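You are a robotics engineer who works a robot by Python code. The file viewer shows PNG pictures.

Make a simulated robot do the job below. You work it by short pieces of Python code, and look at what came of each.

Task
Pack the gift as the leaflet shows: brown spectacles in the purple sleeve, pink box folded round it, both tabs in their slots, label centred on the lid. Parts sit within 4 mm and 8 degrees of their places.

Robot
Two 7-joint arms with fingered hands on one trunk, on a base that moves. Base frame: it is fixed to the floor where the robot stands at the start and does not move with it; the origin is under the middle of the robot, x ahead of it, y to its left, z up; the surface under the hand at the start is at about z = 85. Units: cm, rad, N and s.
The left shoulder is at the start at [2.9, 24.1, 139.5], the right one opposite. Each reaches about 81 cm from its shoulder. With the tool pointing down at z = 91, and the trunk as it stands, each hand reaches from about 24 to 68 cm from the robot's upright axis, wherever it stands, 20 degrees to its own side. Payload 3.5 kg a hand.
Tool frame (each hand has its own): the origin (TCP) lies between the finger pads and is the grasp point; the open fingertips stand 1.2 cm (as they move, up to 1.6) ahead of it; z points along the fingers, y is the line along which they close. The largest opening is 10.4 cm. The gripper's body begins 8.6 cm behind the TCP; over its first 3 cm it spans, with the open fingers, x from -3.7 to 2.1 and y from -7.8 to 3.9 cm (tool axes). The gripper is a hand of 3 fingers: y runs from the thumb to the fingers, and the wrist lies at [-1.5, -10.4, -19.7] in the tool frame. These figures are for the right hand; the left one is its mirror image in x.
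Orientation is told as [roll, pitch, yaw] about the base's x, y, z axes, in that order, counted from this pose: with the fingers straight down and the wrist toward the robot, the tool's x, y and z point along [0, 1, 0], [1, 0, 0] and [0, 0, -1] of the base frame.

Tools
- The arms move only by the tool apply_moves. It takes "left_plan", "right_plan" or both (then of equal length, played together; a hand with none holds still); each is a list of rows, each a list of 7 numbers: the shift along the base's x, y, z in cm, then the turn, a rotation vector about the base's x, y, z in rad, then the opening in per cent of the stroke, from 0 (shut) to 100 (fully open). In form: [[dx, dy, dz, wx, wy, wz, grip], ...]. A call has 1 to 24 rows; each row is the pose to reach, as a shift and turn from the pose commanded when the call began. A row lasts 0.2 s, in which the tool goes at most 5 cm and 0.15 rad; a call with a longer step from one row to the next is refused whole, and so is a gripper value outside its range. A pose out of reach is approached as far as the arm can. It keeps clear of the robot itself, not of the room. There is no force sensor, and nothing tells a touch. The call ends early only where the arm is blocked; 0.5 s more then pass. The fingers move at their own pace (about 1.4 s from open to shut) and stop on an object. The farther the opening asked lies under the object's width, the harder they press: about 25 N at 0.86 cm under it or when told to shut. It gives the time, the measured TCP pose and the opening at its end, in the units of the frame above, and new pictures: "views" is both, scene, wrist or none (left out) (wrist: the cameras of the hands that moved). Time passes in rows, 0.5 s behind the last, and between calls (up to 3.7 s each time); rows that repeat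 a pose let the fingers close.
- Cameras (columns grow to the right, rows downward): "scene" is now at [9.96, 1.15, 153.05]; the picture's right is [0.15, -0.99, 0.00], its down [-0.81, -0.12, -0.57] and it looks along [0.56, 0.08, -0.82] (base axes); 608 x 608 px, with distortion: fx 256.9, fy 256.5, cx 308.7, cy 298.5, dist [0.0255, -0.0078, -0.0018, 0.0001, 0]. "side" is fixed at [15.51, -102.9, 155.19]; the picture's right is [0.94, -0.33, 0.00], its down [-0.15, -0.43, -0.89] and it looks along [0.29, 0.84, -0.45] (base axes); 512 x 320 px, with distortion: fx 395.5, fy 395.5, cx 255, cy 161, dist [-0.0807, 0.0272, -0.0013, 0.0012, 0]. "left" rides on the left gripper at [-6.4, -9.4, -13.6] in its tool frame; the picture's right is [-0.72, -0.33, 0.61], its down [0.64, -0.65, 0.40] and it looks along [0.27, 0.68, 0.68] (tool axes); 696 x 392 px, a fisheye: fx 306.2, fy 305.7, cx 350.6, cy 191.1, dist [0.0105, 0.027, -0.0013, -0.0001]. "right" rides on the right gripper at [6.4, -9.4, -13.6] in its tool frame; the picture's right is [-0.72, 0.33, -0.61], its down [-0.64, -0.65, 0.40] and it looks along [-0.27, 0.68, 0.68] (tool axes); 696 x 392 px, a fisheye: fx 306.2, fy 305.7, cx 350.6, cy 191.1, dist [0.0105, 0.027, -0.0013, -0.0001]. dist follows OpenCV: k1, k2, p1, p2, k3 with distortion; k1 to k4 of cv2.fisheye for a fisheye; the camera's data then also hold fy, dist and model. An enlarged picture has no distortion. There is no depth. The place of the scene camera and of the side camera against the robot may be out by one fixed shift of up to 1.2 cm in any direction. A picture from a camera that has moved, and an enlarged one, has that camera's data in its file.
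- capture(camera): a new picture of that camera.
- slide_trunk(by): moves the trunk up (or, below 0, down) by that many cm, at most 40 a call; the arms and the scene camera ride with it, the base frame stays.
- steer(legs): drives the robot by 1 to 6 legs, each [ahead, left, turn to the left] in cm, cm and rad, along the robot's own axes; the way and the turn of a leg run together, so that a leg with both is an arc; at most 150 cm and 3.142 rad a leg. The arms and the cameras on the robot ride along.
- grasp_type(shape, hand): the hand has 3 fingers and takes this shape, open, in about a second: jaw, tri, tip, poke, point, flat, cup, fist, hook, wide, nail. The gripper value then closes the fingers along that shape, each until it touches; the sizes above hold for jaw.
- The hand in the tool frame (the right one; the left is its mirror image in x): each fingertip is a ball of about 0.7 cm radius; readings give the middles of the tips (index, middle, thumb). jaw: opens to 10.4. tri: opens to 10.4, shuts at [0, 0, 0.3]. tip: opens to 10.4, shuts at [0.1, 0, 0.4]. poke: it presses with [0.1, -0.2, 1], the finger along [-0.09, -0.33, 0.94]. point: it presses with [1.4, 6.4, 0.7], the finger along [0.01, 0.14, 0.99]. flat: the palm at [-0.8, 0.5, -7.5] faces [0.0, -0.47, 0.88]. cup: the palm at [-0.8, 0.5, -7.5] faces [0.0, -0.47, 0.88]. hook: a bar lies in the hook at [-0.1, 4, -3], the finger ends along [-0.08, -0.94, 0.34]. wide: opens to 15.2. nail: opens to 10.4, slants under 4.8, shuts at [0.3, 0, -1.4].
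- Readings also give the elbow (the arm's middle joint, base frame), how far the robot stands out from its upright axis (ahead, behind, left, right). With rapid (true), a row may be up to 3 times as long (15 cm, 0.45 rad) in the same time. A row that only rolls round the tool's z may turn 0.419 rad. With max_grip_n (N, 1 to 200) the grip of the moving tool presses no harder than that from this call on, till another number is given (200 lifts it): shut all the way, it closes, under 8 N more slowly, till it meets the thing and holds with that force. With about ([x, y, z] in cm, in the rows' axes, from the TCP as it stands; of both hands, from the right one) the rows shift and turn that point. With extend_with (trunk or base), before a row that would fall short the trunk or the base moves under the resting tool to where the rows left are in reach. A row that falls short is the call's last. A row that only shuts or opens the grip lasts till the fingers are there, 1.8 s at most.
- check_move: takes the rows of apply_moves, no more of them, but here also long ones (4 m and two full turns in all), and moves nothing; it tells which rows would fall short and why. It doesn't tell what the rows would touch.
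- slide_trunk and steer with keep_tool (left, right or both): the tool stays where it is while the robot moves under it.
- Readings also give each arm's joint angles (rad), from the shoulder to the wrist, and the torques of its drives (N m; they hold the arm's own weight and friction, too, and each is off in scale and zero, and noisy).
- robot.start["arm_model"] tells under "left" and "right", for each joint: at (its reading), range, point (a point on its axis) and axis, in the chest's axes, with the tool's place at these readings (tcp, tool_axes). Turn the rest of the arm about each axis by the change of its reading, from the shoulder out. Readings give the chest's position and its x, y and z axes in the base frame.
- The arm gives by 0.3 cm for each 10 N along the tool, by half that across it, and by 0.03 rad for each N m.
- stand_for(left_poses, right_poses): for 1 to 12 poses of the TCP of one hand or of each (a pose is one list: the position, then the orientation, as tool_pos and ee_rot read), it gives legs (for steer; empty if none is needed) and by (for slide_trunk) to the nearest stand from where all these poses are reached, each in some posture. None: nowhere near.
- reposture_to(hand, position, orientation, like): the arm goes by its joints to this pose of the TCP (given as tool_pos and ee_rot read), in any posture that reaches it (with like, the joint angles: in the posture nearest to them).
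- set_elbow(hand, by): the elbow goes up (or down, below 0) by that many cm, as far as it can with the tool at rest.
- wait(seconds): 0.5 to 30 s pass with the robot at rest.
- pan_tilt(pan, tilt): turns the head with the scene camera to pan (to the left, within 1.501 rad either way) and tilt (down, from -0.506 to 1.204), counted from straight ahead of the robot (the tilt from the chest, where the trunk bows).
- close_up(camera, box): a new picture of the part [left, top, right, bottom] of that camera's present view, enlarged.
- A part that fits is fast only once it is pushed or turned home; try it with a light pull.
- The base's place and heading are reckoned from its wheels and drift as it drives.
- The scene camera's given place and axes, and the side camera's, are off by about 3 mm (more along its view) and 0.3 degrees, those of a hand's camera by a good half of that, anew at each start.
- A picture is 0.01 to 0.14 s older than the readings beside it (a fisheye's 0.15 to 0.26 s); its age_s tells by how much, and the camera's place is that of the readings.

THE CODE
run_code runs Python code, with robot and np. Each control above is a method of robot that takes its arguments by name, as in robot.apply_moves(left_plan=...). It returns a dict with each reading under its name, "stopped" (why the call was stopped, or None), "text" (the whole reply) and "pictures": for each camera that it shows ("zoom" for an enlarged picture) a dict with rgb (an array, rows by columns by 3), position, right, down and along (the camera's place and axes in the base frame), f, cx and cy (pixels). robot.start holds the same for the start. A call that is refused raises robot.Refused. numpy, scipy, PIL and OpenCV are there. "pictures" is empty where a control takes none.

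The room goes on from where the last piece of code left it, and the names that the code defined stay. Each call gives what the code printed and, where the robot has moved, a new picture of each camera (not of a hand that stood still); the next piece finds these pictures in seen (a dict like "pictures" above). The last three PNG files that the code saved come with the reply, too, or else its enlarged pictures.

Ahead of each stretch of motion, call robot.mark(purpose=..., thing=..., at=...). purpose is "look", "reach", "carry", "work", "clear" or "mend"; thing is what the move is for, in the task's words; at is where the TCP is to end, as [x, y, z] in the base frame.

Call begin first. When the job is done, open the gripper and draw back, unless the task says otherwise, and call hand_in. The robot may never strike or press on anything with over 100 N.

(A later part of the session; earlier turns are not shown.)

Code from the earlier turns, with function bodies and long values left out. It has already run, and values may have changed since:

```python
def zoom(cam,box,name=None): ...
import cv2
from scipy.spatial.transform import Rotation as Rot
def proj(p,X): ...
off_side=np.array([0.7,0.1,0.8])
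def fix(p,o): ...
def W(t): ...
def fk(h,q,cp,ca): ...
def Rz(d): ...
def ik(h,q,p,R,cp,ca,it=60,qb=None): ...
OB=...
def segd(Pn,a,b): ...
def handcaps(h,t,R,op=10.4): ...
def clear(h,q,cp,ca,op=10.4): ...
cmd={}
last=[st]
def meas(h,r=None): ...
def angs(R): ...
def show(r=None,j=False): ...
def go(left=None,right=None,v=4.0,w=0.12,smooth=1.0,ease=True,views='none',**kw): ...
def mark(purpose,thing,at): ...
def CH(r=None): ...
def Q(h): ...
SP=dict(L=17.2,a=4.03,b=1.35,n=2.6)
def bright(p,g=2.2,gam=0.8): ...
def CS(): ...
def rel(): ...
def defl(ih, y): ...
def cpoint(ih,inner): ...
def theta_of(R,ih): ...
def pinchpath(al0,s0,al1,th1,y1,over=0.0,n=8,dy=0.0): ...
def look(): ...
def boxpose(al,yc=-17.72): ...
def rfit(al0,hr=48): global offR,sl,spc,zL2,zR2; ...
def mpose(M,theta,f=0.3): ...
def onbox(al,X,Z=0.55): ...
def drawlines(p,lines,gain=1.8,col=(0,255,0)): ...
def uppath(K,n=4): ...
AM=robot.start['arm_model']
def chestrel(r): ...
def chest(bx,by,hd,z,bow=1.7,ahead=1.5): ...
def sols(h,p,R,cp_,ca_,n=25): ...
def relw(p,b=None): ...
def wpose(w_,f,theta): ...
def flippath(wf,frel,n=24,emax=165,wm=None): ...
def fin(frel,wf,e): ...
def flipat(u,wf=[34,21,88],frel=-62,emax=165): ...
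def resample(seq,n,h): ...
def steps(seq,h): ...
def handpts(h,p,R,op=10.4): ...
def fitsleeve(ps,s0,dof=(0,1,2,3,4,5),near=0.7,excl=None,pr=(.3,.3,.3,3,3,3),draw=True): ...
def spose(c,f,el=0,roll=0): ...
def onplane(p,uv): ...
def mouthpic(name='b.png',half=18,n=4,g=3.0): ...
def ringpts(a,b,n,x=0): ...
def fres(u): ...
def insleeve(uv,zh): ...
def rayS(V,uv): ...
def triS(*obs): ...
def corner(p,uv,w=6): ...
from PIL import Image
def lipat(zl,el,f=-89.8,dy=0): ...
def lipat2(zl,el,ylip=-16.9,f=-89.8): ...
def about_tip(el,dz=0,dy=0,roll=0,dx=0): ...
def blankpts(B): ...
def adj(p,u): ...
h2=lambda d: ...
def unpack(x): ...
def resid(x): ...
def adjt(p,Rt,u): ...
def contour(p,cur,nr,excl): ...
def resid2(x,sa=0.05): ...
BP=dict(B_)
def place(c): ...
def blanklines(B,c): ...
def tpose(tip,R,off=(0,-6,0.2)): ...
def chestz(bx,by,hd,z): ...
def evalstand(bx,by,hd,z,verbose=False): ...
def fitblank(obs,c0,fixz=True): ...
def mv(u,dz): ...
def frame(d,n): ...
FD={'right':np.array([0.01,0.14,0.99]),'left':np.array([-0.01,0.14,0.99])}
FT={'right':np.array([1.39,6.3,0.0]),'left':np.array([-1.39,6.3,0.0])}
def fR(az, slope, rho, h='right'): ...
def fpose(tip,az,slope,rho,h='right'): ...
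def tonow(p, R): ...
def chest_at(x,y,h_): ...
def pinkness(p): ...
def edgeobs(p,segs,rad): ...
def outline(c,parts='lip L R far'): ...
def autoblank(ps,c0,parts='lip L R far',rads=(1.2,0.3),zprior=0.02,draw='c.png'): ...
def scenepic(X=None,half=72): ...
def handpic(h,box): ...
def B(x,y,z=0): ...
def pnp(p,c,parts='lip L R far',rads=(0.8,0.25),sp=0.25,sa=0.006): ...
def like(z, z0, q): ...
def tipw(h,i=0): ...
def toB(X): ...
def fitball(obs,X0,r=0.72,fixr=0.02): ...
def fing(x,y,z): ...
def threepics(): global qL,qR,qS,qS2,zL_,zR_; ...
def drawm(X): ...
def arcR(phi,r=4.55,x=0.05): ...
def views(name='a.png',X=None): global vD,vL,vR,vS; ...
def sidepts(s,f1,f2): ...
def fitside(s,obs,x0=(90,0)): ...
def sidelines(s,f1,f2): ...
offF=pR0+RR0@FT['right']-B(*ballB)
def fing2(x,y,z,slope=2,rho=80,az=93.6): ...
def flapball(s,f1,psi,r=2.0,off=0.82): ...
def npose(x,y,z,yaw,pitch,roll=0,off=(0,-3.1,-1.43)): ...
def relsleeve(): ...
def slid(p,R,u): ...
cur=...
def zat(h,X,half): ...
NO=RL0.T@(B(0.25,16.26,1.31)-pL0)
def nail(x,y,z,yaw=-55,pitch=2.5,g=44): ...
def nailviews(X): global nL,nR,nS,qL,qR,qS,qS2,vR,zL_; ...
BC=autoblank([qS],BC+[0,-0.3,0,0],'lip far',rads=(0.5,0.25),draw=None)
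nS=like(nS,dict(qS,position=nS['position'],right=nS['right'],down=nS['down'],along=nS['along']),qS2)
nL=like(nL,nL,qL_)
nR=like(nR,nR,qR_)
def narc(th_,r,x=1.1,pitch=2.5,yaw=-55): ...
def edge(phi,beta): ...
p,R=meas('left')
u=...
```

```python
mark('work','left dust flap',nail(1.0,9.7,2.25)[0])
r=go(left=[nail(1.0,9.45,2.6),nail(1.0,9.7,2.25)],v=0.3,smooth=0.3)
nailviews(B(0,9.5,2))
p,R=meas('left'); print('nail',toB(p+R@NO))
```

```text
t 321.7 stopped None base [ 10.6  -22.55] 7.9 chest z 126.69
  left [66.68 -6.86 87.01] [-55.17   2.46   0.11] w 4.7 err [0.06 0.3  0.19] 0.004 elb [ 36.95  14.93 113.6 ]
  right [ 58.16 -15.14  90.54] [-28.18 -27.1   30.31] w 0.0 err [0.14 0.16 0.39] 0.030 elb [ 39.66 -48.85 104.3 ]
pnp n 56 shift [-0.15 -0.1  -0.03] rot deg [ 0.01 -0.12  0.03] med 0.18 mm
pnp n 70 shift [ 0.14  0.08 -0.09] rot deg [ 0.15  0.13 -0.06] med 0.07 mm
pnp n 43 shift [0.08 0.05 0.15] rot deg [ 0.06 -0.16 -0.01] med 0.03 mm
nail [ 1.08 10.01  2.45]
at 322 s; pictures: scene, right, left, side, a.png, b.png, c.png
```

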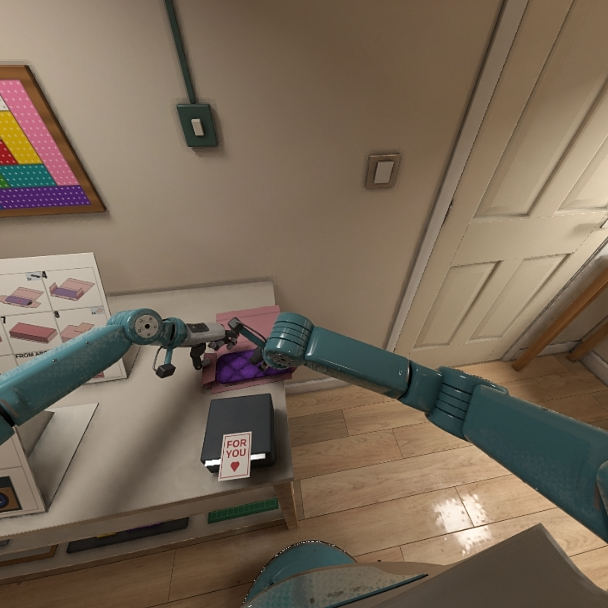

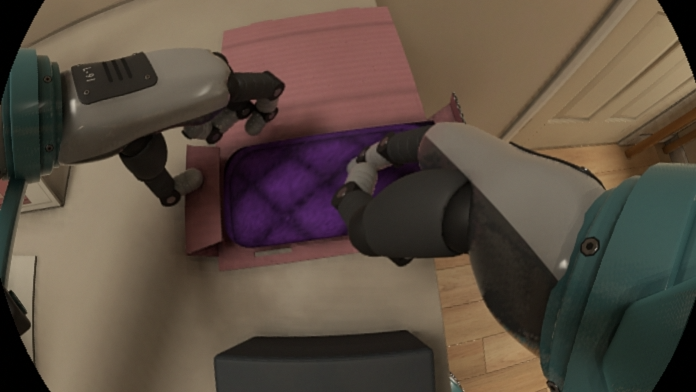

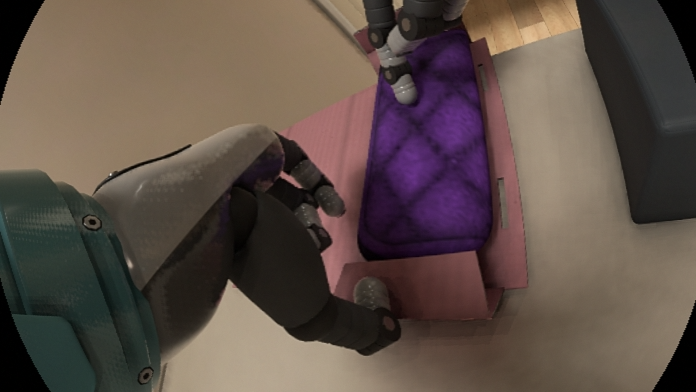

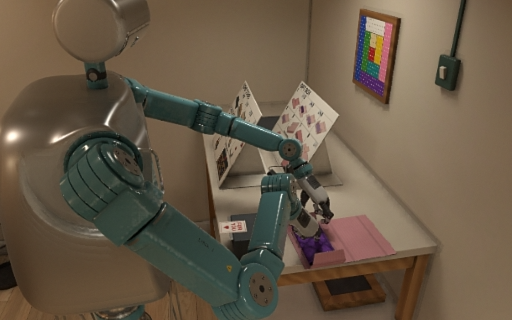

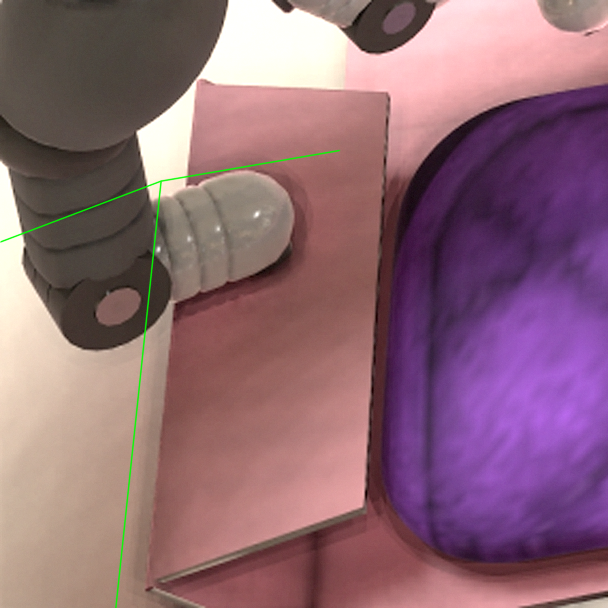

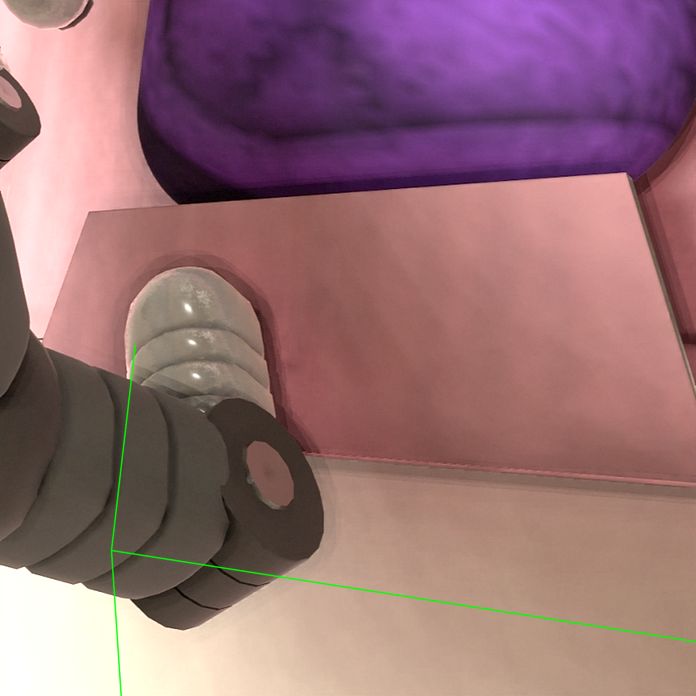

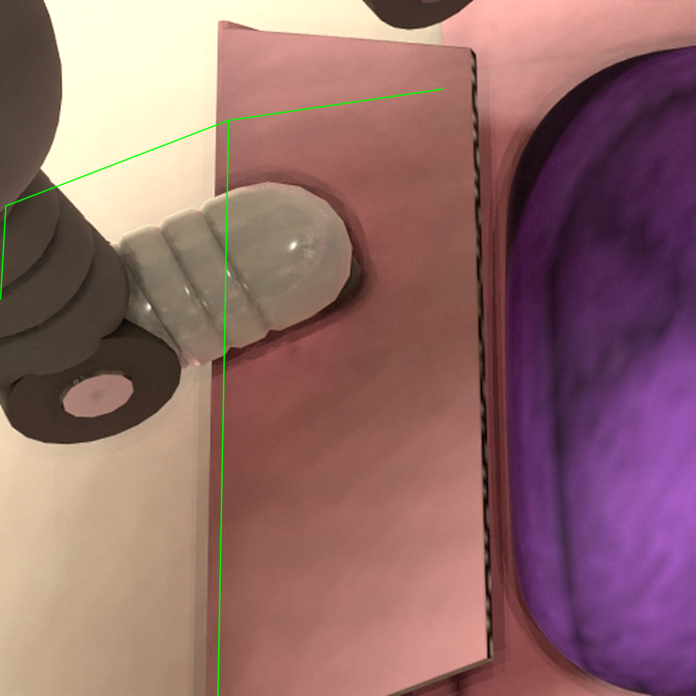

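```python
u=fitside(1,[(nS,{'2b':(388,94),'2f':(366,511),'1f':(152,586),'1b':(202,81)},1),(nL,{'2b':(90,211),'2f':(629,175)},1),(nR,{'2b':(473,50),'2f':(490,658),'1b':(222,22)},1)],(90,90))
print({k:toB(v) for k,v in sidepts(1,*u).items()})
show(j=True); print(last[0]['text'])
```

```text
wall 58.0 flap 124.9 res px 6.2
{'0f': array([-4.68,  9.72, -0.09]), '0b': array([ 4.68,  9.72, -0.09]), '1f': array([-4.68, 11.29,  2.41]), '1b': array([ 4.68, 11.29,  2.41]), '2f': array([-3.88,  8.31,  2.26]), '2b': array([3.88, 8.31, 2.26])}
t 321.7 stopped None base [ 10.6  -22.55] 7.9 chest z 126.69
  left [66.68 -6.86 87.01] [-55.17   2.46   0.11] w 4.7 err [0.06 0.3  0.19] 0.004 elb [ 36.95  14.93 113.6 ]
     q [ 1.18  0.4  -1.41  1.07  1.59 -0.73 -0.63] tq [12.04  0.23  4.19  1.85  0.25  0.36  0.  ] tips [[-0.11, 2.97, -1.35], [0.99, -0.34, -4.73], [-0.07, -3.15, -1.3]]
  right [ 58.16 -15.14  90.54] [-28.18 -27.1   30.31] w 0.0 err [0.14 0.16 0.39] 0.030 elb [ 39.66 -48.85 104.3 ]
     q [ 0.75  0.29 -0.99  1.74  0.46 -1.45  1.95] tq [ 5.42 -0.22  0.88  0.98  0.78 -0.53 -0.04] tips [[1.33, 6.36, 0.0], [-1.04, -0.73, -5.68], [1.76, 3.06, -2.68]]
t: 321.7
left_tool_pos: [64.79, -17.21, 87.01]
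left_ee_rot: [0.002, -0.043, -1.12]
left_gripper_width: 4.7
left_shape: nail
left_fingertips: [[-0.11, 2.97, -1.35], [0.99, -0.34, -4.73], [-0.07, -3.15, -1.3]]
left_joint angles: [1.178, 0.396, -1.41, 1.068, 1.592, -0.731, -0.632]
left_joint torques: [12.04, 0.23, 4.19, 1.85, 0.25, 0.36, 0.0]
left_elbow: [38.83, 8.97, 113.6]
right_tool_pos: [55.08, -24.05, 90.54]
right_ee_rot: [0.529, 0.473, -0.649]
right_gripper_width: 0.0
right_shape: point
right_fingertips: [[1.33, 6.36, 0.0], [-1.04, -0.73, -5.68], [1.76, 3.06, -2.68]]
right_joint angles: [0.75, 0.288, -0.991, 1.737, 0.457, -1.452, 1.951]
right_joint torques: [5.42, -0.22, 0.88, 0.98, 0.78, -0.53, -0.04]
right_elbow: [31.53, -54.45, 104.3]
left joints allow a turn about the tool's z of: [0.524, -0.175]
trunk travel left (down, up): [-36.1, 39.3]
robot x, y, heading: [6.94, -23.93, -0.019]
stands out: [61.0, 24.0, 40.1, 37.1]
chest position: [10.26, -23.59, 126.69]
chest axes: [[0.9964, -0.0216, -0.0824], [0.0217, 0.9998, 0.0001], [0.0824, -0.0019, 0.9966]]
head pan, tilt: [-0.3, 0.75]
at 322 s; pictures: none, as the robot has not moved
```

```python
qS=scenepic(B(2,1,0),50); zL_=handpic('left',[300,10,600,380]); vR=handpic('right',[150,0,480,300])
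Image.fromarray(bright(qS,1.4)).save('a.png');Image.fromarray(bright(zL_,1.4)).save('b.png');Image.fromarray(bright(vR,1.4)).save('c.png')
print(SP)
```

```text
{'L': np.float64(17.90197704160813), 'a': np.float64(4.243038599543886), 'b': np.float64(1.154064503441294), 'n': np.float64(2.2822618600501343)}
at 322 s; pictures: a.png, b.png, c.png
```

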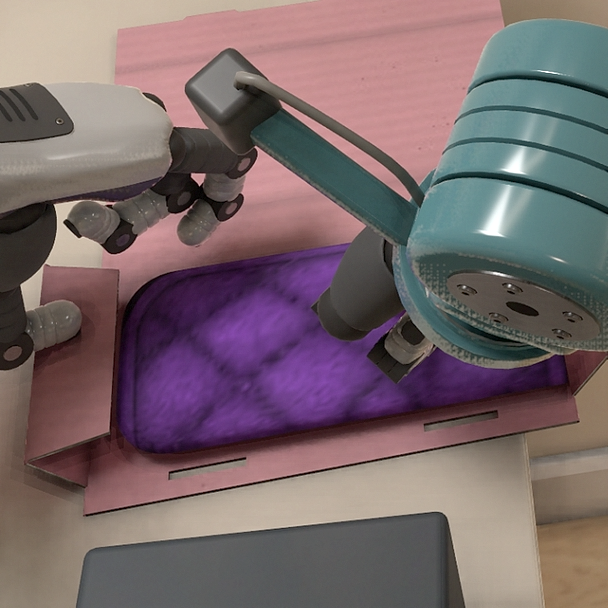

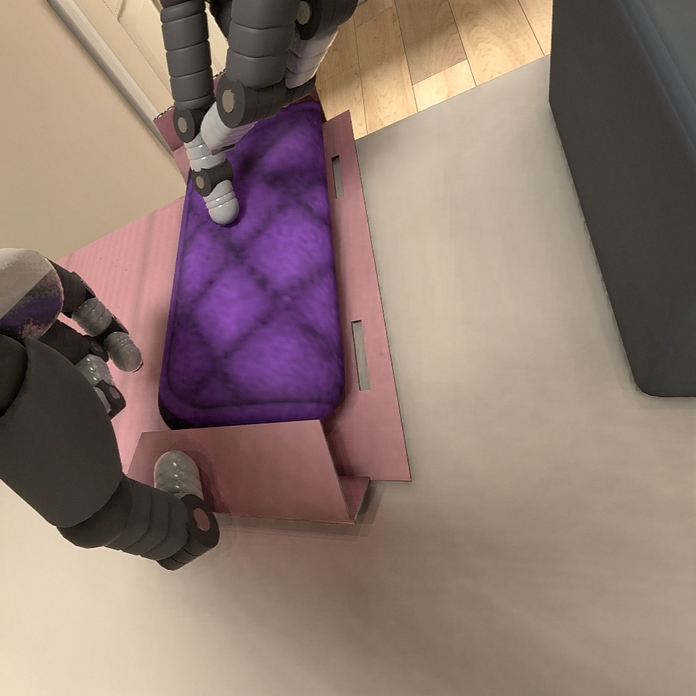

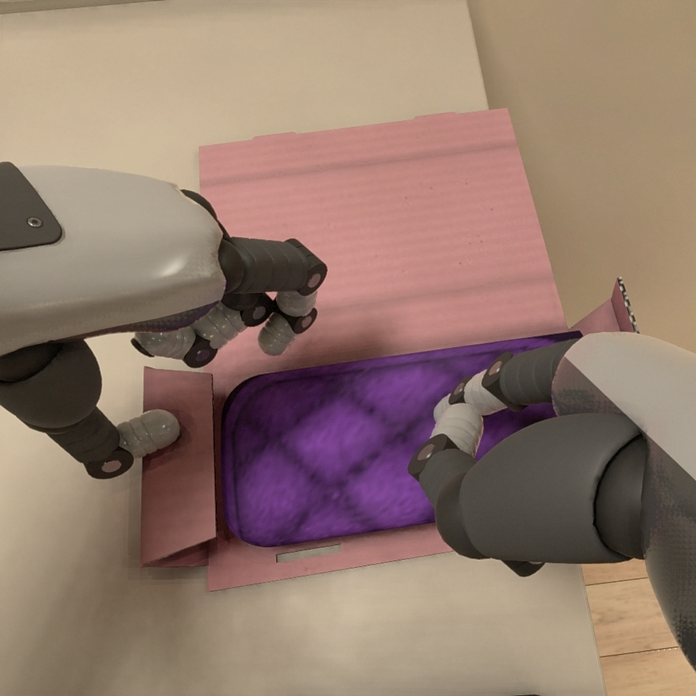

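```python
c1=autoblank([qS],BC,'lip L R far',draw=None)
pS=pnp(qS,BC,'lip L R far'); pL=pnp(zL_,BC,'lip R'); pR=pnp(vR,BC,'lip L R far')
cur=fitsleeve([pS,pL,pR],cur,dof=(0,1,5),near=0.8,excl=[[(300,200,608,392)],[(150,0,300,235),(0,415,325,696)],[(400,335,696,600)]]); relsleeve()
Image.fromarray(np.hstack([np.array(Image.fromarray(drawlines(p,blanklines(BP,BC),1.3)).resize((696,696))) for p in (pS,pL,pR)])).save('b.png')
```

```text
blank [ 64.45 -14.39  84.97   2.35] n [63] med res 0.13 mm
pnp n 65 shift [ 0.14 -0.04  0.04] rot deg [-0.01  0.12  0.06] med 0.18 mm
pnp n 42 shift [ 0.1   0.08 -0.09] rot deg [ 0.13 -0.03 -0.06] med 0.09 mm
pnp n 101 shift [ 0.32 -0.06  0.28] rot deg [0.21 0.44 0.02] med 0.14 mm
sleeve centre [ 64.11 -15.01  86.15] mouth [ 64.34 -23.96  86.19] yaw -88.6 elev 0.3 roll 2.0 res 0.59 mm [152, 103, 101]
sleeve rel [-0.37 -0.58  1.19] yaw -1.0
at 322 s; pictures: none, as the robot has not moved
```

```python
PC=[('index',(1.35,6.4,0),(1.3,5.7,-4.5),0.8),('index2',(1.3,5.7,-4.5),(1.2,5.0,-9),1.15),
    ('mid1',(-1.2,4.8,-8.6),(-1.2,3.0,-3.6),1.15),('mid2',(-1.2,3.0,-3.6),(-1.1,0.2,-3.6),0.9),('mid3',(-1.1,0.2,-3.6),(-1.04,-0.73,-5.68),0.8),
    ('th1',(1.76,3.06,-2.68),(1.3,0.3,-3.2),0.85),('th2',(1.3,0.3,-3.2),(0.8,-2.2,-6),1.3),('th3',(0.8,-2.2,-6),(0.2,-3.2,-9.5),2.0),
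    ('palm',(0,3.6,-9.5),(-0.6,-3.5,-13),2.6),('wrist',(-1,-5.5,-14.8),(-1.5,-10.4,-19.7),4.0),('cam',(6.4,-9.4,-13.6),(7.2,-11,-15.2),2.0),('mount',(7,-10.5,-14.7),(1,-8,-17),1.2)]
def pcaps(h,t,R):
    m=np.array([1 if h=='right' else -1,1,1.]); return [(n,t+R@(np.array(a)*m),t+R@(np.array(b)*m),r) for n,a,b,r in PC]
def drawcaps(p,caps,g=1.4):
    im=np.ascontiguousarray(bright(p,g))
    for n,a,b,r in caps:
        for s in np.linspace(0,1,3):
            X=a+(b-a)*s; u=proj(p,W(X))[0]; d=(W(X)-p['position'])@p['along']
            if d>2: cv2.circle(im,(int(u[0]),int(u[1])),int(p['f']*r/d),(0,255,0),1)
    return im
t_,R_=meas('right')
p0=fix(robot.capture(camera='side')['pictures']['side'],off_side); u=proj(p0,W(t_+[0,0,6]))[0]; vD=fix(zoom('side',[int(u[0]-72),int(u[1]-45),int(u[0]+72),int(u[1]+45)]),off_side)
vL=handpic('left',[300,0,500,200])
for p,n in zip((vD,vL,qS),'abc'): Image.fromarray(drawcaps(p,pcaps('right',t_,R_))).save(n+'.png')
```

```text
at 322 s; pictures: a.png, b.png, c.png
```

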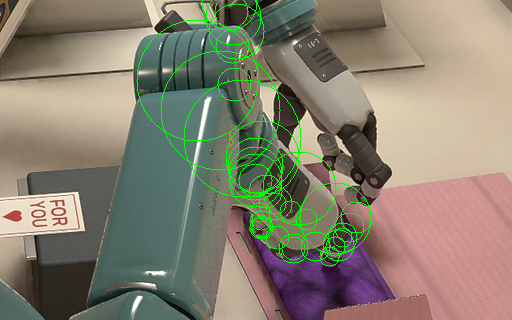

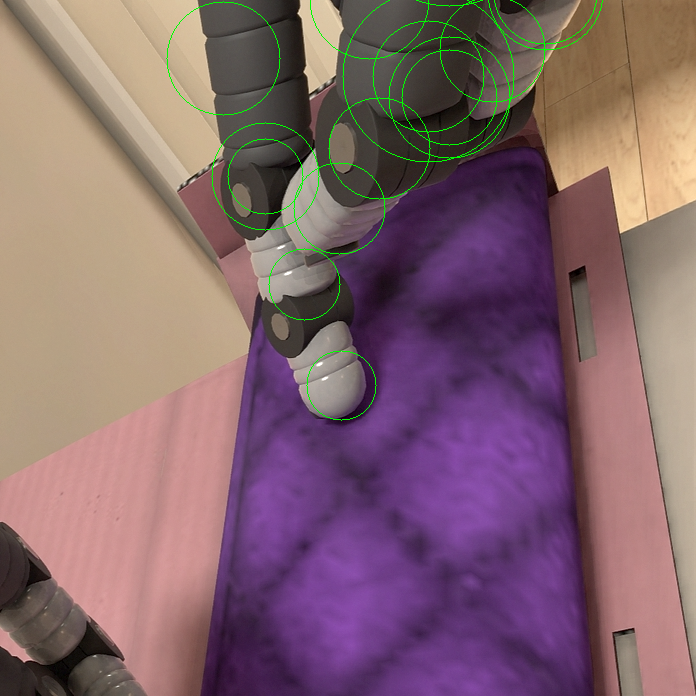

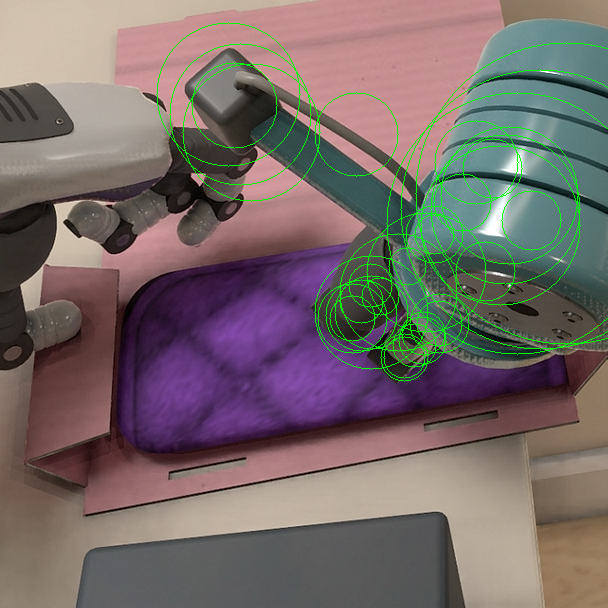

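```python
LB=dict(xb=4.8,hb=3.3,ll=9.7,hf=3.0,hw=9.75)
def lidchain(pb,bl,bf=0):
    a=np.radians([pb,pb+bl,pb+bl+bf]); P=[np.array([LB['xb'],-0.09])]
    for L,an in zip((LB['hb'],LB['ll'],LB['hf']),a): P.append(P[-1]+L*np.array([np.cos(an),np.sin(an)]))
    return np.array(P)
def lidpts(pb,bl,bf=0):
    P=lidchain(pb,bl,bf); o=[]
    for a,b,n in zip(P[:-1],P[1:],(4,11,5)):
        for s in np.linspace(0,1,n):
            x,z=a+(b-a)*s
            o+=[(x,y,z) for y in np.linspace(-LB['hw'],LB['hw'],21)]
    return np.array(o)@Rz(BC[3]).T+BC[:3]
def flappts(s,f1,f2):
    d=sidepts(s,f1,f2); o=[]
    for a,b in(('0','1'),('1','2')):
        for u in np.linspace(0,1,5):
            F=d[a+'f']*(1-u)+d[b+'f']*u; K=d[a+'b']*(1-u)+d[b+'b']*u; o+=[F+(K-F)*v for v in np.linspace(0,1,13)]
    return np.array(o)
DISP=np.array([(x,y,92.3) for x in np.linspace(41,54.3,20) for y in np.linspace(-19.5,-6.7,20)]+[(x,y,z) for x in(41,54.3) for y in np.linspace(-19.5,-6.7,20) for z in np.linspace(85,92.3,9)]+[(x,y,z) for y in(-19.5,-6.7) for x in np.linspace(41,54.3,20) for z in np.linspace(85,92.3,9)]+[(x,y,92.3) for x in np.linspace(38,41,4) for y in np.linspace(-15.6,-10.4,6)])
def cmin(caps,Pn,skip=()): 
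    return min((round(segd(Pn,a,b)-r,1),n) for n,a,b,r in caps if n not in skip)
def capcap(c1,c2):
    return min((round(segd(np.linspace(a2,b2,7),a,b)-r-r2,1),n,n2) for n,a,b,r in c1 for n2,a2,b2,r2 in c2)
def lfing(x,y,z,az,slope,rho,off=np.zeros(3)): return fpose(B(x,y,z)+off,az,slope,rho,'left')+(100,)
cp,ca=CH(); rgL=np.array(AM['left']['range']); print(rgL.T, np.array(AM['right']['range']).T)
FLp=flappts(1,65,72)
for az in(-35,-50,-65,-80):
  for sl in(35,45,55):
    for rho in(120,150,180):
        p,R,_=lfing(-2.3,3,3.05,az,sl,rho); c=pcaps('left',p,R)
        q=Q('left'); 
        t0,R0_,_,_=fk('left',q,cp,ca); rv=Rot.from_matrix(R@R0_.T).as_rotvec()
        for k in range(1,7): q,ep,er,pts=ik('left',q,t0+(p-t0)*k/6,Rot.from_rotvec(rv*k/6).as_matrix()@R0_,cp,ca,30)
        mx=90
        for th_ in range(90,175,5):
            if cmin(c,lidpts(th_*0.53,th_*0.47))[0]<0.8: break
            mx=th_
        print(az,sl,rho,'lid',mx,'disp',cmin(c,DISP),'flap',cmin(c,FLp)[0],'ik %.2f'%(ep+20*er),'marg %.2f'%np.minimum(q-rgL[:,0],rgL[:,1]-q).min(),'wr',pts[5].round(0),'turn %.0f'%np.degrees(np.linalg.norm(rv)))
```

```text
[[-1.15 -0.4  -2.57  0.03 -2.86 -2.01 -3.  ]
 [ 2.97  2.57  2.57  2.51  2.86  2.01  3.  ]] [[-1.15 -0.4  -2.57  0.03 -2.86 -2.01 -3.  ]
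 [ 2.97  2.57  2.57  2.51  2.86  2.01  3.  ]]
-35 35 120 lid 135 disp (np.float64(-0.9), 'mid1') flap 2.8 ik 0.00 marg 0.18 wr [ 47. -12. 109.] turn 169
-35 35 150 lid 150 disp (np.float64(-1.6), 'palm') flap 2.7 ik 0.00 marg 0.44 wr [ 42. -14. 104.] turn 142
-35 35 180 lid 150 disp (np.float64(-2.2), 'palm') flap 2.7 ik 0.00 marg 0.36 wr [ 38. -12.  98.] turn 114
-35 45 120 lid 130 disp (np.float64(0.3), 'mid1') flap 3.1 ik 0.00 marg 0.17 wr [ 50. -15. 111.] turn 169
-35 45 150 lid 145 disp (np.float64(-0.3), 'mid1') flap 3.1 ik 0.00 marg 0.46 wr [ 44. -15. 107.] turn 141
-35 45 180 lid 145 disp (np.float64(-1.5), 'th3') flap 3.1 ik 0.00 marg 0.54 wr [ 40. -13. 102.] turn 112
-35 55 120 lid 125 disp (np.float64(1.7), 'mid1') flap 3.6 ik 0.00 marg 0.16 wr [ 54. -17. 112.] turn 169
-35 55 150 lid 140 disp (np.float64(0.9), 'mid1') flap 3.6 ik 0.00 marg 0.29 wr [ 47. -17. 109.] turn 140
-35 55 180 lid 140 disp (np.float64(-0.7), 'mid3') flap 3.5 ik 0.00 marg 0.53 wr [ 42. -14. 104.] turn 111
-50 35 120 lid 135 disp (np.float64(-0.4), 'palm') flap 1.8 ik 0.00 marg 0.20 wr [ 47.  -8. 109.] turn 156
-50 35 150 lid 145 disp (np.float64(-1.2), 'palm') flap 1.8 ik 0.00 marg 0.61 wr [ 42.  -8. 104.] turn 129
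-50 35 180 lid 145 disp (np.float64(-1.8), 'th3') flap 1.8 ik 0.00 marg 0.65 wr [39. -5. 98.] turn 102
-50 45 120 lid 135 disp (np.float64(0.8), 'mid1') flap 2.5 ik 0.00 marg 0.23 wr [ 50. -11. 111.] turn 156
-50 45 150 lid 140 disp (np.float64(-0.0), 'mid3') flap 2.4 ik 0.00 marg 0.60 wr [ 44. -11. 107.] turn 127
-50 45 180 lid 140 disp (np.float64(-1.6), 'th3') flap 2.4 ik 0.00 marg 0.61 wr [ 40.  -7. 102.] turn 99
-50 55 120 lid 130 disp (np.float64(2.0), 'mid1') flap 3.1 ik 0.00 marg 0.28 wr [ 52. -14. 112.] turn 155
-50 55 150 lid 135 disp (np.float64(0.7), 'mid3') flap 3.1 ik 0.00 marg 0.42 wr [ 46. -13. 109.] turn 126
-50 55 180 lid 135 disp (np.float64(-0.8), 'th2') flap 3.1 ik 0.00 marg 0.62 wr [ 42.  -9. 104.] turn 97
-65 35 120 lid 135 disp (np.float64(1.0), 'palm') flap 1.1 ik 0.00 marg 0.38 wr [ 49.  -5. 109.] turn 144
-65 35 150 lid 140 disp (np.float64(-0.7), 'mid3') flap 1.1 ik 0.00 marg 0.62 wr [ 43.  -3. 104.] turn 117
-65 35 180 lid 145 disp (np.float64(-1.7), 'th3') flap 1.1 ik 0.00 marg 0.70 wr [41.  0. 98.] turn 90
-65 45 120 lid 135 disp (np.float64(1.8), 'mid1') flap 2.0 ik 0.00 marg 0.40 wr [ 50.  -8. 111.] turn 143
-65 45 150 lid 135 disp (np.float64(-0.1), 'mid3') flap 2.0 ik 0.00 marg 0.63 wr [ 45.  -6. 107.] turn 114
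-65 45 180 lid 135 disp (np.float64(-1.5), 'th3') flap 1.4 ik 0.00 marg 0.63 wr [ 42.  -2. 102.] turn 87
-65 55 120 lid 130 disp (np.float64(2.5), 'mid1') flap 2.8 ik 0.00 marg 0.44 wr [ 52. -12. 112.] turn 142
-65 55 150 lid 135 disp (np.float64(0.4), 'mid3') flap 2.8 ik 0.00 marg 0.61 wr [ 46.  -9. 109.] turn 112
-65 55 180 lid 135 disp (np.float64(-0.9), 'th2') flap 2.0 ik 0.00 marg 0.61 wr [ 43.  -4. 104.] turn 84
-80 35 120 lid 130 disp (np.float64(2.0), 'mid2') flap 0.9 ik 0.00 marg 0.70 wr [ 51.  -1. 109.] turn 132
-80 35 150 lid 135 disp (np.float64(-0.2), 'mid3') flap 0.8 ik 0.00 marg 0.70 wr [ 46.   1. 104.] turn 105
-80 35 180 lid 140 disp (np.float64(-1.7), 'th3') flap -0.3 ik 0.00 marg 0.84 wr [45.  5. 98.] turn 80
-80 45 120 lid 130 disp (np.float64(2.2), 'mid2') flap 1.8 ik 0.00 marg 0.66 wr [ 52.  -5. 111.] turn 129
-80 45 150 lid 130 disp (np.float64(0.2), 'mid3') flap 1.5 ik 0.00 marg 0.67 wr [ 47.  -2. 107.] turn 102
-80 45 180 lid 130 disp (np.float64(-1.6), 'th3') flap 0.1 ik 0.00 marg 0.75 wr [ 45.   3. 102.] turn 75
-80 55 120 lid 125 disp (np.float64(2.4), 'mid2') flap 2.7 ik 0.00 marg 0.58 wr [ 52.  -9. 112.] turn 128
-80 55 150 lid 125 disp (np.float64(0.5), 'mid3') flap 2.4 ik 0.00 marg 0.68 wr [ 47.  -5. 109.] turn 99
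-80 55 180 lid 130 disp (np.float64(-0.7), 'th2') flap 0.9 ik 0.00 marg 0.69 wr [ 46.   1. 104.] turn 71
at 322 s; pictures: none, as the robot has not moved
```

```python
def trackq(h,q,p,R,n=6):
    t0,R0_,_,_=fk(h,q,cp,ca); rv=Rot.from_matrix(R@R0_.T).as_rotvec()
    for k in range(1,n+1): q,ep,er,pts=ik(h,q,t0+(p-t0)*k/n,Rot.from_rotvec(rv*k/n).as_matrix()@R0_,cp,ca,30)
    rg=np.array(AM[h]['range']); return q,ep+20*er,np.minimum(q-rg[:,0],rg[:,1]-q).min(),pts,np.degrees(np.linalg.norm(rv))
for y0 in(0,2):
 for az in(-10,10,25):
  for sl in(45,55):
    for rho in(0,20):
        p,R,_=lfing(-2.3,y0,3.05,az,sl,rho); c=pcaps('left',p,R)
        q,e,mg,pts,tn=trackq('left',Q('left'),p,R)
        mx=90
        for th_ in range(90,175,5):
            if cmin(c,lidpts(th_*0.53,th_*0.47))[0]<0.8: break
            mx=th_
        print(y0,az,sl,rho,'lid',mx,'disp',*cmin(c,DISP),'flap',*cmin(c,FLp),'ik %.2f marg %.2f'%(e,mg),'wr',pts[5].round(0),'el',pts[3].round(0),'turn %.0f'%tn,clear('left',q,cp,ca,0)[1:],cmin([('f',pts[3],pts[5],6.5)],OB['cone'])[0])
```

```text
0 -10 45 0 lid 135 disp 1.5 index2 flap 1.7 th2 ik 0.00 marg 0.89 wr [ 51.   1. 105.] el [ 33.  21. 114.] turn 61 ('palm', 'disp') 8.1
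0 -10 45 20 lid 125 disp 1.5 index2 flap 3.0 th2 ik 0.00 marg 0.95 wr [ 54.  -1. 109.] el [ 36.  19. 116.] turn 77 ('palm', 'disp') 8.8
0 -10 55 0 lid 130 disp 3.0 index2 flap 2.1 th2 ik 0.00 marg 0.97 wr [ 54.   1. 107.] el [ 35.  19. 115.] turn 55 ('palm', 'disp') 7.8
0 -10 55 20 lid 120 disp 3.0 index2 flap 3.3 th2 ik 0.00 marg 0.86 wr [ 58.  -1. 110.] el [ 37.  17. 116.] turn 72 ('palm', 'disp') 8.7
0 10 45 0 lid 140 disp 0.2 th3 flap 3.1 th2 ik 0.00 marg 0.70 wr [ 46.  -3. 105.] el [ 33.  20. 112.] turn 50 ('palm', 'disp') 11.2
0 10 45 20 lid 135 disp 1.5 index2 flap 3.4 th2 ik 0.00 marg 0.78 wr [ 50.  -4. 109.] el [ 36.  19. 117.] turn 63 ('palm', 'disp') 11.0
0 10 55 0 lid 135 disp 1.5 th3 flap 3.0 th2 ik 0.00 marg 0.78 wr [ 50.  -3. 107.] el [ 34.  20. 115.] turn 42 ('palm', 'disp') 10.4
0 10 55 20 lid 130 disp 3.0 index2 flap 3.4 th2 ik 0.00 marg 0.89 wr [ 54.  -4. 110.] el [ 37.  18. 118.] turn 57 ('palm', 'disp') 10.3
0 25 45 0 lid 140 disp -0.8 th3 flap 4.6 th2 ik 0.00 marg 0.65 wr [ 44.  -8. 105.] el [ 34.  18. 112.] turn 47 ('thumb', 'disp') 12.2
0 25 45 20 lid 135 disp 1.8 th3 flap 4.3 th2 ik 0.00 marg 0.72 wr [ 48.  -8. 109.] el [ 37.  17. 117.] turn 56 ('palm', 'disp') 12.1
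0 25 55 0 lid 135 disp 0.3 th3 flap 4.3 th2 ik 0.00 marg 0.70 wr [ 47.  -6. 107.] el [ 35.  18. 114.] turn 37 ('thumb', 'disp') 11.8
0 25 55 20 lid 130 disp 2.8 th3 flap 4.0 th2 ik 0.00 marg 0.82 wr [ 51.  -6. 110.] el [ 38.  17. 118.] turn 48 ('palm', 'disp') 11.5
2 -10 45 0 lid 135 disp 1.5 index2 flap 0.3 th2 ik 0.00 marg 0.88 wr [ 51.   3. 105.] el [ 32.  22. 115.] turn 61 ('palm', 'disp') 7.1
2 -10 45 20 lid 125 disp 1.5 index2 flap 1.7 th2 ik 0.00 marg 0.94 wr [ 54.   1. 109.] el [ 35.  20. 116.] turn 77 ('palm', 'disp') 7.9
2 -10 55 0 lid 130 disp 2.9 index2 flap 0.7 th2 ik 0.00 marg 0.98 wr [ 54.   3. 107.] el [ 34.  21. 115.] turn 55 ('palm', 'disp') 6.8
2 -10 55 20 lid 120 disp 2.9 index2 flap 2.0 th2 ik 0.00 marg 0.90 wr [ 58.   1. 110.] el [ 36.  18. 116.] turn 72 ('palm', 'disp') 7.7
2 10 45 0 lid 140 disp 0.3 th3 flap 1.6 th2 ik 0.00 marg 0.68 wr [ 46.  -1. 105.] el [ 32.  21. 113.] turn 50 ('palm', 'disp') 10.8
2 10 45 20 lid 135 disp 1.5 index2 flap 2.0 th2 ik 0.00 marg 0.76 wr [ 50.  -2. 109.] el [ 35.  20. 117.] turn 63 ('palm', 'disp') 10.5
2 10 55 0 lid 135 disp 1.6 th3 flap 1.5 th2 ik 0.00 marg 0.77 wr [ 49.  -1. 107.] el [ 33.  21. 115.] turn 42 ('palm', 'disp') 9.8
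2 10 55 20 lid 130 disp 2.9 index2 flap 2.1 th2 ik 0.00 marg 0.90 wr [ 53.  -2. 110.] el [ 36.  19. 118.] turn 57 ('palm', 'disp') 9.6
2 25 45 0 lid 140 disp -0.8 th3 flap 3.1 th2 ik 0.00 marg 0.62 wr [ 44.  -6. 105.] el [ 33.  19. 112.] turn 47 ('thumb', 'disp') 12.2
2 25 45 20 lid 135 disp 1.7 th3 flap 2.8 th2 ik 0.00 marg 0.70 wr [ 48.  -6. 109.] el [ 36.  18. 117.] turn 56 ('palm', 'disp') 11.8
2 25 55 0 lid 135 disp 0.3 th3 flap 2.8 th2 ik 0.00 marg 0.68 wr [ 47.  -4. 107.] el [ 34.  20. 114.] turn 37 ('thumb', 'disp') 11.5
2 25 55 20 lid 130 disp 2.8 th3 flap 2.5 th2 ik 0.00 marg 0.80 wr [ 51.  -4. 110.] el [ 37.  18. 118.] turn 48 ('palm', 'disp') 11.0
at 322 s; pictures: none, as the robot has not moved
```

```python
p,R=meas('right'); pc,Rc=cmd['right']; ft=np.array(last[0]['right_fingertips'][0])
print('meas tip',toB(p+R@ft),'meas FT',toB(p+R@FT['right']),'cmd tip',toB(pc+Rc@FT['right']),'cmd-offF',toB(pc+Rc@FT['right']-offF))
print(angs(Rc), angs(fing2(0,0,0,55,40,93.6)[1]))
d=Rc@FD['right']; print('az',np.degrees(np.arctan2(d[1],d[0])),'slope',np.degrees(-np.arcsin(d[2])))
```

```text
meas tip [-0.6  -2.51  3.28] meas FT [-0.46 -2.64  3.28] cmd tip [-0.67 -2.77  2.7 ] cmd-offF [-0.49 -2.61  2.75]
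[-28.43 -28.67  29.47] [-26.58 -28.67  29.47]
az 91.75037776821043 slope 54.99181773985264
at 322 s; pictures: none, as the robot has not moved
```

```python
cR=pcaps('right',*meas('right'))
for n,a,b,r_ in cR: print(n,toB(a).round(1),toB(b).round(1))
LH=(10,50,10)
pA=lfing(-2.5,7.5,10,5,62,0)
print(angs(pA[1]),toB(pA[0]), toB(cmd['left'][0]))
for pose in (nail(1.0,10.6,6.5),pA):
    print(capcap(pcaps('left',*pose[:2]),cR),capcap(handcaps('left',*pose[:2],4.7),cR), cmin(handcaps('left',*pose[:2],4.7),DISP), cmin(handcaps('left',*pose[:2],4.7),FLp),cmin(handcaps('left',*pose[:2],10.4),FLp))
print(capcap(pcaps('left',*lfing(-2,1.5,3.05,*LH)[:2]),cR))
```

```text
index [-0.6 -2.5  3.3] [-0.8 -5.1  7. ]
index2 [-0.8 -5.1  7. ] [-1.  -7.7 10.8]
mid1 [-2.7 -8.8  9.5] [-4.5 -4.9  6.4]
mid2 [-4.5 -4.9  6.4] [-6.6 -3.5  7.8]
mid3 [-6.6 -3.5  7.8] [-7.1 -4.4  9.8]
th1 [-2.6 -2.4  7. ] [-5.  -1.8  8.5]
th2 [-5.  -1.8  8.5] [-7.  -2.8 11.6]
th3 [-7.  -2.8 11.6] [-7.9 -4.9 14.4]
palm [-2.8 -8.1 11.2] [-8.3 -7.5 16.9]
wrist [-10.  -8.  19.] [-13.6  -9.2  24.8]
cam [-8.3 -0.8 23.2] [-8.9 -0.6 25.5]
mount [-8.7 -0.6 24.8] [-10.4  -7.   22.7]
[-81.2   -7.1   28.81] [-1.97 13.77 11.44] [2.47 7.15 1.86]
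(np.float64(6.0), 'index', 'index') (np.float64(7.6), 'fing', 'th1') (np.float64(9.1), 'thumb') (np.float64(1.1), 'ttip') (np.float64(2.7), 'ttip')
(np.float64(5.9), 'palm', 'cam') (np.float64(7.9), 'palm', 'cam') (np.float64(7.4), 'fing') (np.float64(5.3), 'ftip') (np.float64(4.7), 'ftip')
(np.float64(0.1), 'palm', 'th3')
at 322 s; pictures: none, as the robot has not moved
```

```python
mark('clear','left dust flap',pA[0])
r=go(left=[nail(1.0,10.0,4.2),nail(0.8,10.6,7.0),(pA[0],pA[1],44)],v=2.5,smooth=0.7)
pc,Rc=cmd['right']; tgt=pc+Rz(BC[3])@[0.44,0.80,0.28]
mark('mend','purple sleeve',tgt)
r=go(right=[(pc+Rz(BC[3])@[0.08,0.25,0.22],Rc,100),(tgt,Rc,100)],v=0.2,smooth=0)
def look3(bl=[300,10,600,380],br=[150,0,480,300],X=None):
    global qS,zL_,vR
    qS=scenepic(B(2,1,0) if X is None else X,50); zL_=handpic('left',bl); vR=handpic('right',br)
    Image.fromarray(bright(qS,1.4)).save('a.png');Image.fromarray(bright(zL_,1.4)).save('b.png');Image.fromarray(bright(vR,1.4)).save('c.png')
look3(bl=[280,40,560,320]); print(toB(tipw('right')))
```

```text
t 324.2 stopped None base [ 10.6  -22.55] 7.9 chest z 126.71
  left [61.94 -0.6  96.47] [-81.41  -7.22  28.88] w 4.51 err [0.03 0.15 0.07] 0.004 elb [ 31.97  24.71 119.93]
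  right [ 58.17 -15.14  90.54] [-28.18 -27.1   30.31] w 9.6 err [0.15 0.16 0.39] 0.030 elb [ 39.66 -48.85 104.3 ]
t 326.3 stopped None base [ 10.6  -22.55] 7.9 chest z 126.72
  left [61.95 -0.59 96.44] [-81.3   -7.28  28.82] w 4.51 err [0.05 0.16 0.04] 0.003 elb [ 31.97  24.71 119.93]
  right [ 58.44 -14.38  90.83] [-28.41 -27.62  29.91] w 0.0 err [0.01 0.1  0.4 ] 0.020 elb [ 39.57 -47.99 104.2 ]
[-0.32 -1.76  3.51]
at 326 s; pictures: scene, right, left, side, a.png, b.png, c.png
```

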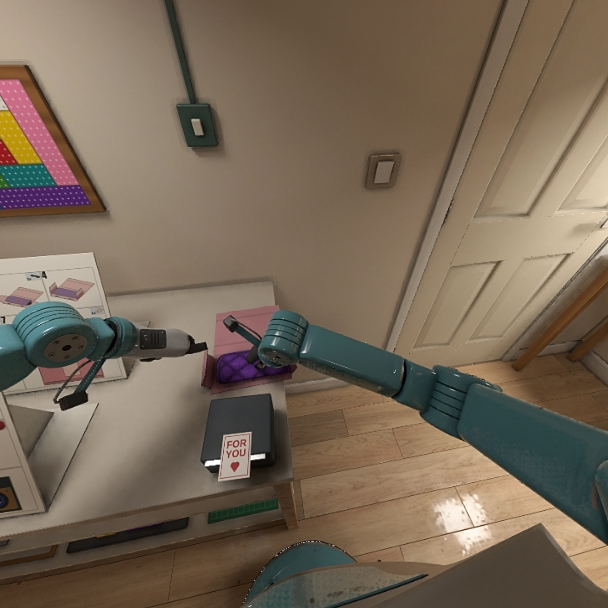

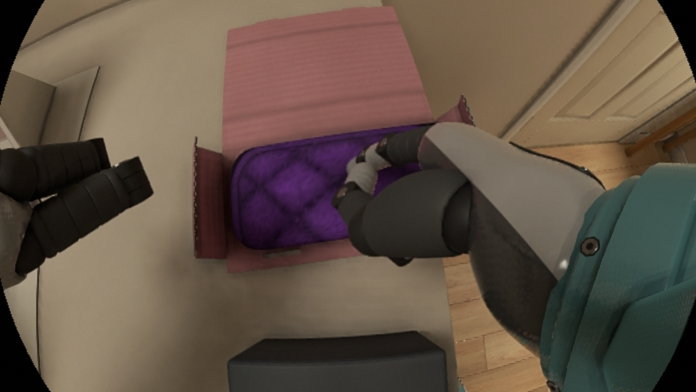

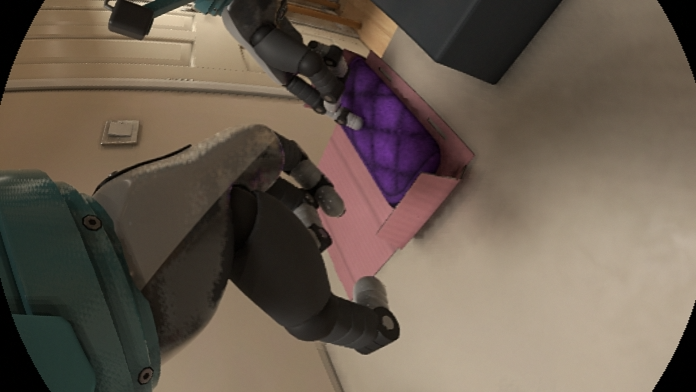

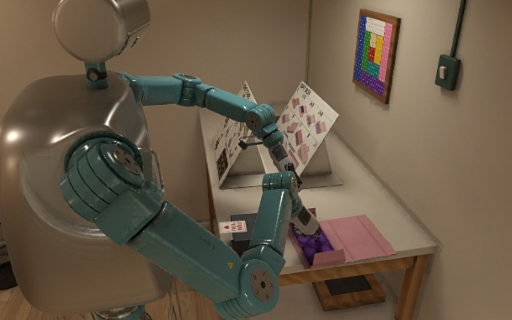

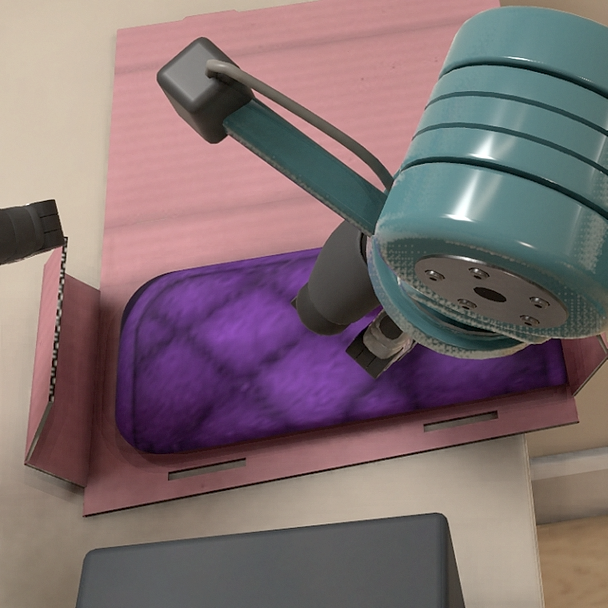

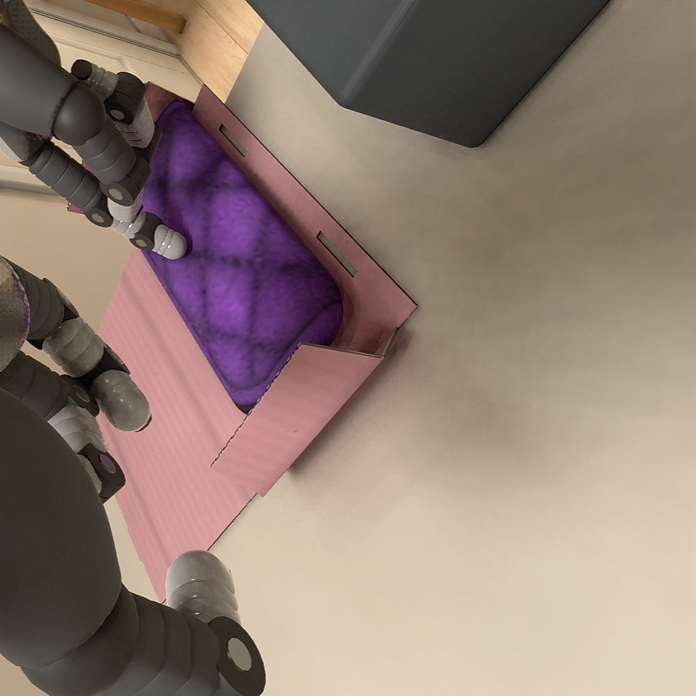

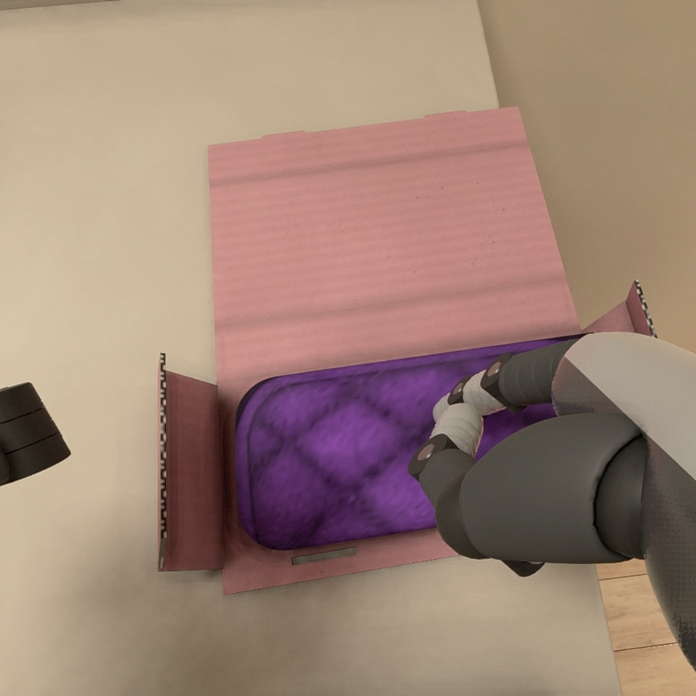

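```python
c1=autoblank([qS],BC,'lip L R far',draw=None)
pS=pnp(qS,BC,'lip L R far'); pL=pnp(zL_,BC,'lip L R'); pR=pnp(vR,BC,'lip L R far')
u=fitside(1,[(pS,{'2b':(65,238),'2f':(50,402),'1f':(27,465)},1),(pL,{'2f':(301,345),'2b':(212,466),'1f':(383,357),'1b':(260,496)},1),(pR,{'2b':(162,354),'2f':(163,538),'1f':(161,570)},1)],(60,60))
print({k:toB(v) for k,v in sidepts(1,*u).items()})
cur=fitsleeve([pS,pL,pR],cur,dof=(0,1,5),near=0.8,excl=[[(285,200,608,392)],[(0,100,195,265),(225,338,345,696)],[(400,335,696,600)]]); relsleeve()
show(j=True)
```

```text
blank [ 64.46 -14.38  84.97   2.32] n [82] med res 0.07 mm
pnp n 86 shift [ 0.12 -0.02 -0.1 ] rot deg [-0.03  0.04  0.09] med 0.11 mm
pnp n 57 shift [ 0.13  0.09 -0.04] rot deg [ 0.1  -0.01  0.02] med 0.17 mm
pnp n 126 shift [ 0.46 -0.01  0.42] rot deg [ 0.06  0.69 -0.02] med 0.16 mm
wall 57.8 flap 61.5 res px 2.0
{'0f': array([-4.68,  9.72, -0.09]), '0b': array([ 4.68,  9.72, -0.09]), '1f': array([-4.68, 11.29,  2.4 ]), '1b': array([ 4.68, 11.29,  2.4 ]), '2f': array([-3.88,  9.84,  5.  ]), '2b': array([3.88, 9.84, 5.  ])}
sleeve centre [ 64.11 -14.99  86.15] mouth [ 64.33 -23.94  86.19] yaw -88.6 elev 0.3 roll 2.0 res 0.45 mm [142, 75, 90]
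sleeve rel [-0.37 -0.56  1.19] yaw -1.1
t 326.3 stopped None base [ 10.6  -22.55] 7.9 chest z 126.72
  left [61.95 -0.59 96.44] [-81.3   -7.28  28.82] w 4.51 err [0.05 0.16 0.04] 0.003 elb [ 31.97  24.71 119.93]
     q [ 1.34  0.79 -1.51  1.75  1.27 -0.76 -0.76] tq [12.46  1.35  6.64  1.38  0.05  0.61  0.  ] tips [[-0.11, 2.97, -1.35], [0.99, -0.34, -4.73], [0.01, -3.07, -1.35]]
  right [ 58.44 -14.38  90.83] [-28.41 -27.62  29.91] w 0.0 err [0.01 0.1  0.4 ] 0.020 elb [ 39.57 -47.99 104.2 ]
     q [ 0.76  0.26 -0.99  1.71  0.46 -1.46  1.95] tq [ 7.96 -1.13  2.17  1.94  0.34  0.02 -0.07] tips [[1.33, 6.36, 0.0], [-1.04, -0.73, -5.68], [1.76, 3.06, -2.68]]
at 326 s; pictures: none, as the robot has not moved
```

```python
zr=like(zat('right',B(3,-10.5,3),30),vR,pR)
p0=fix(robot.capture(camera='side')['pictures']['side'],off_side); u=proj(p0,W(B(0,-10,2)))[0]; vD=fix(zoom('side',[int(u[0]-40),int(u[1]-25),int(u[0]+40),int(u[1]+25)]),off_side)
Image.fromarray(drawlines(zr,sidelines(-1,59,49),1.4)).save('a.png'); Image.fromarray(drawlines(vD,sidelines(-1,59,49),1.4)).save('b.png')
zl=like(zat('right',B(3,10,2),45),vR,pR); Image.fromarray(bright(zl,1.4)).save('c.png')
```

```text
at 326 s; pictures: a.png, b.png, c.png
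```

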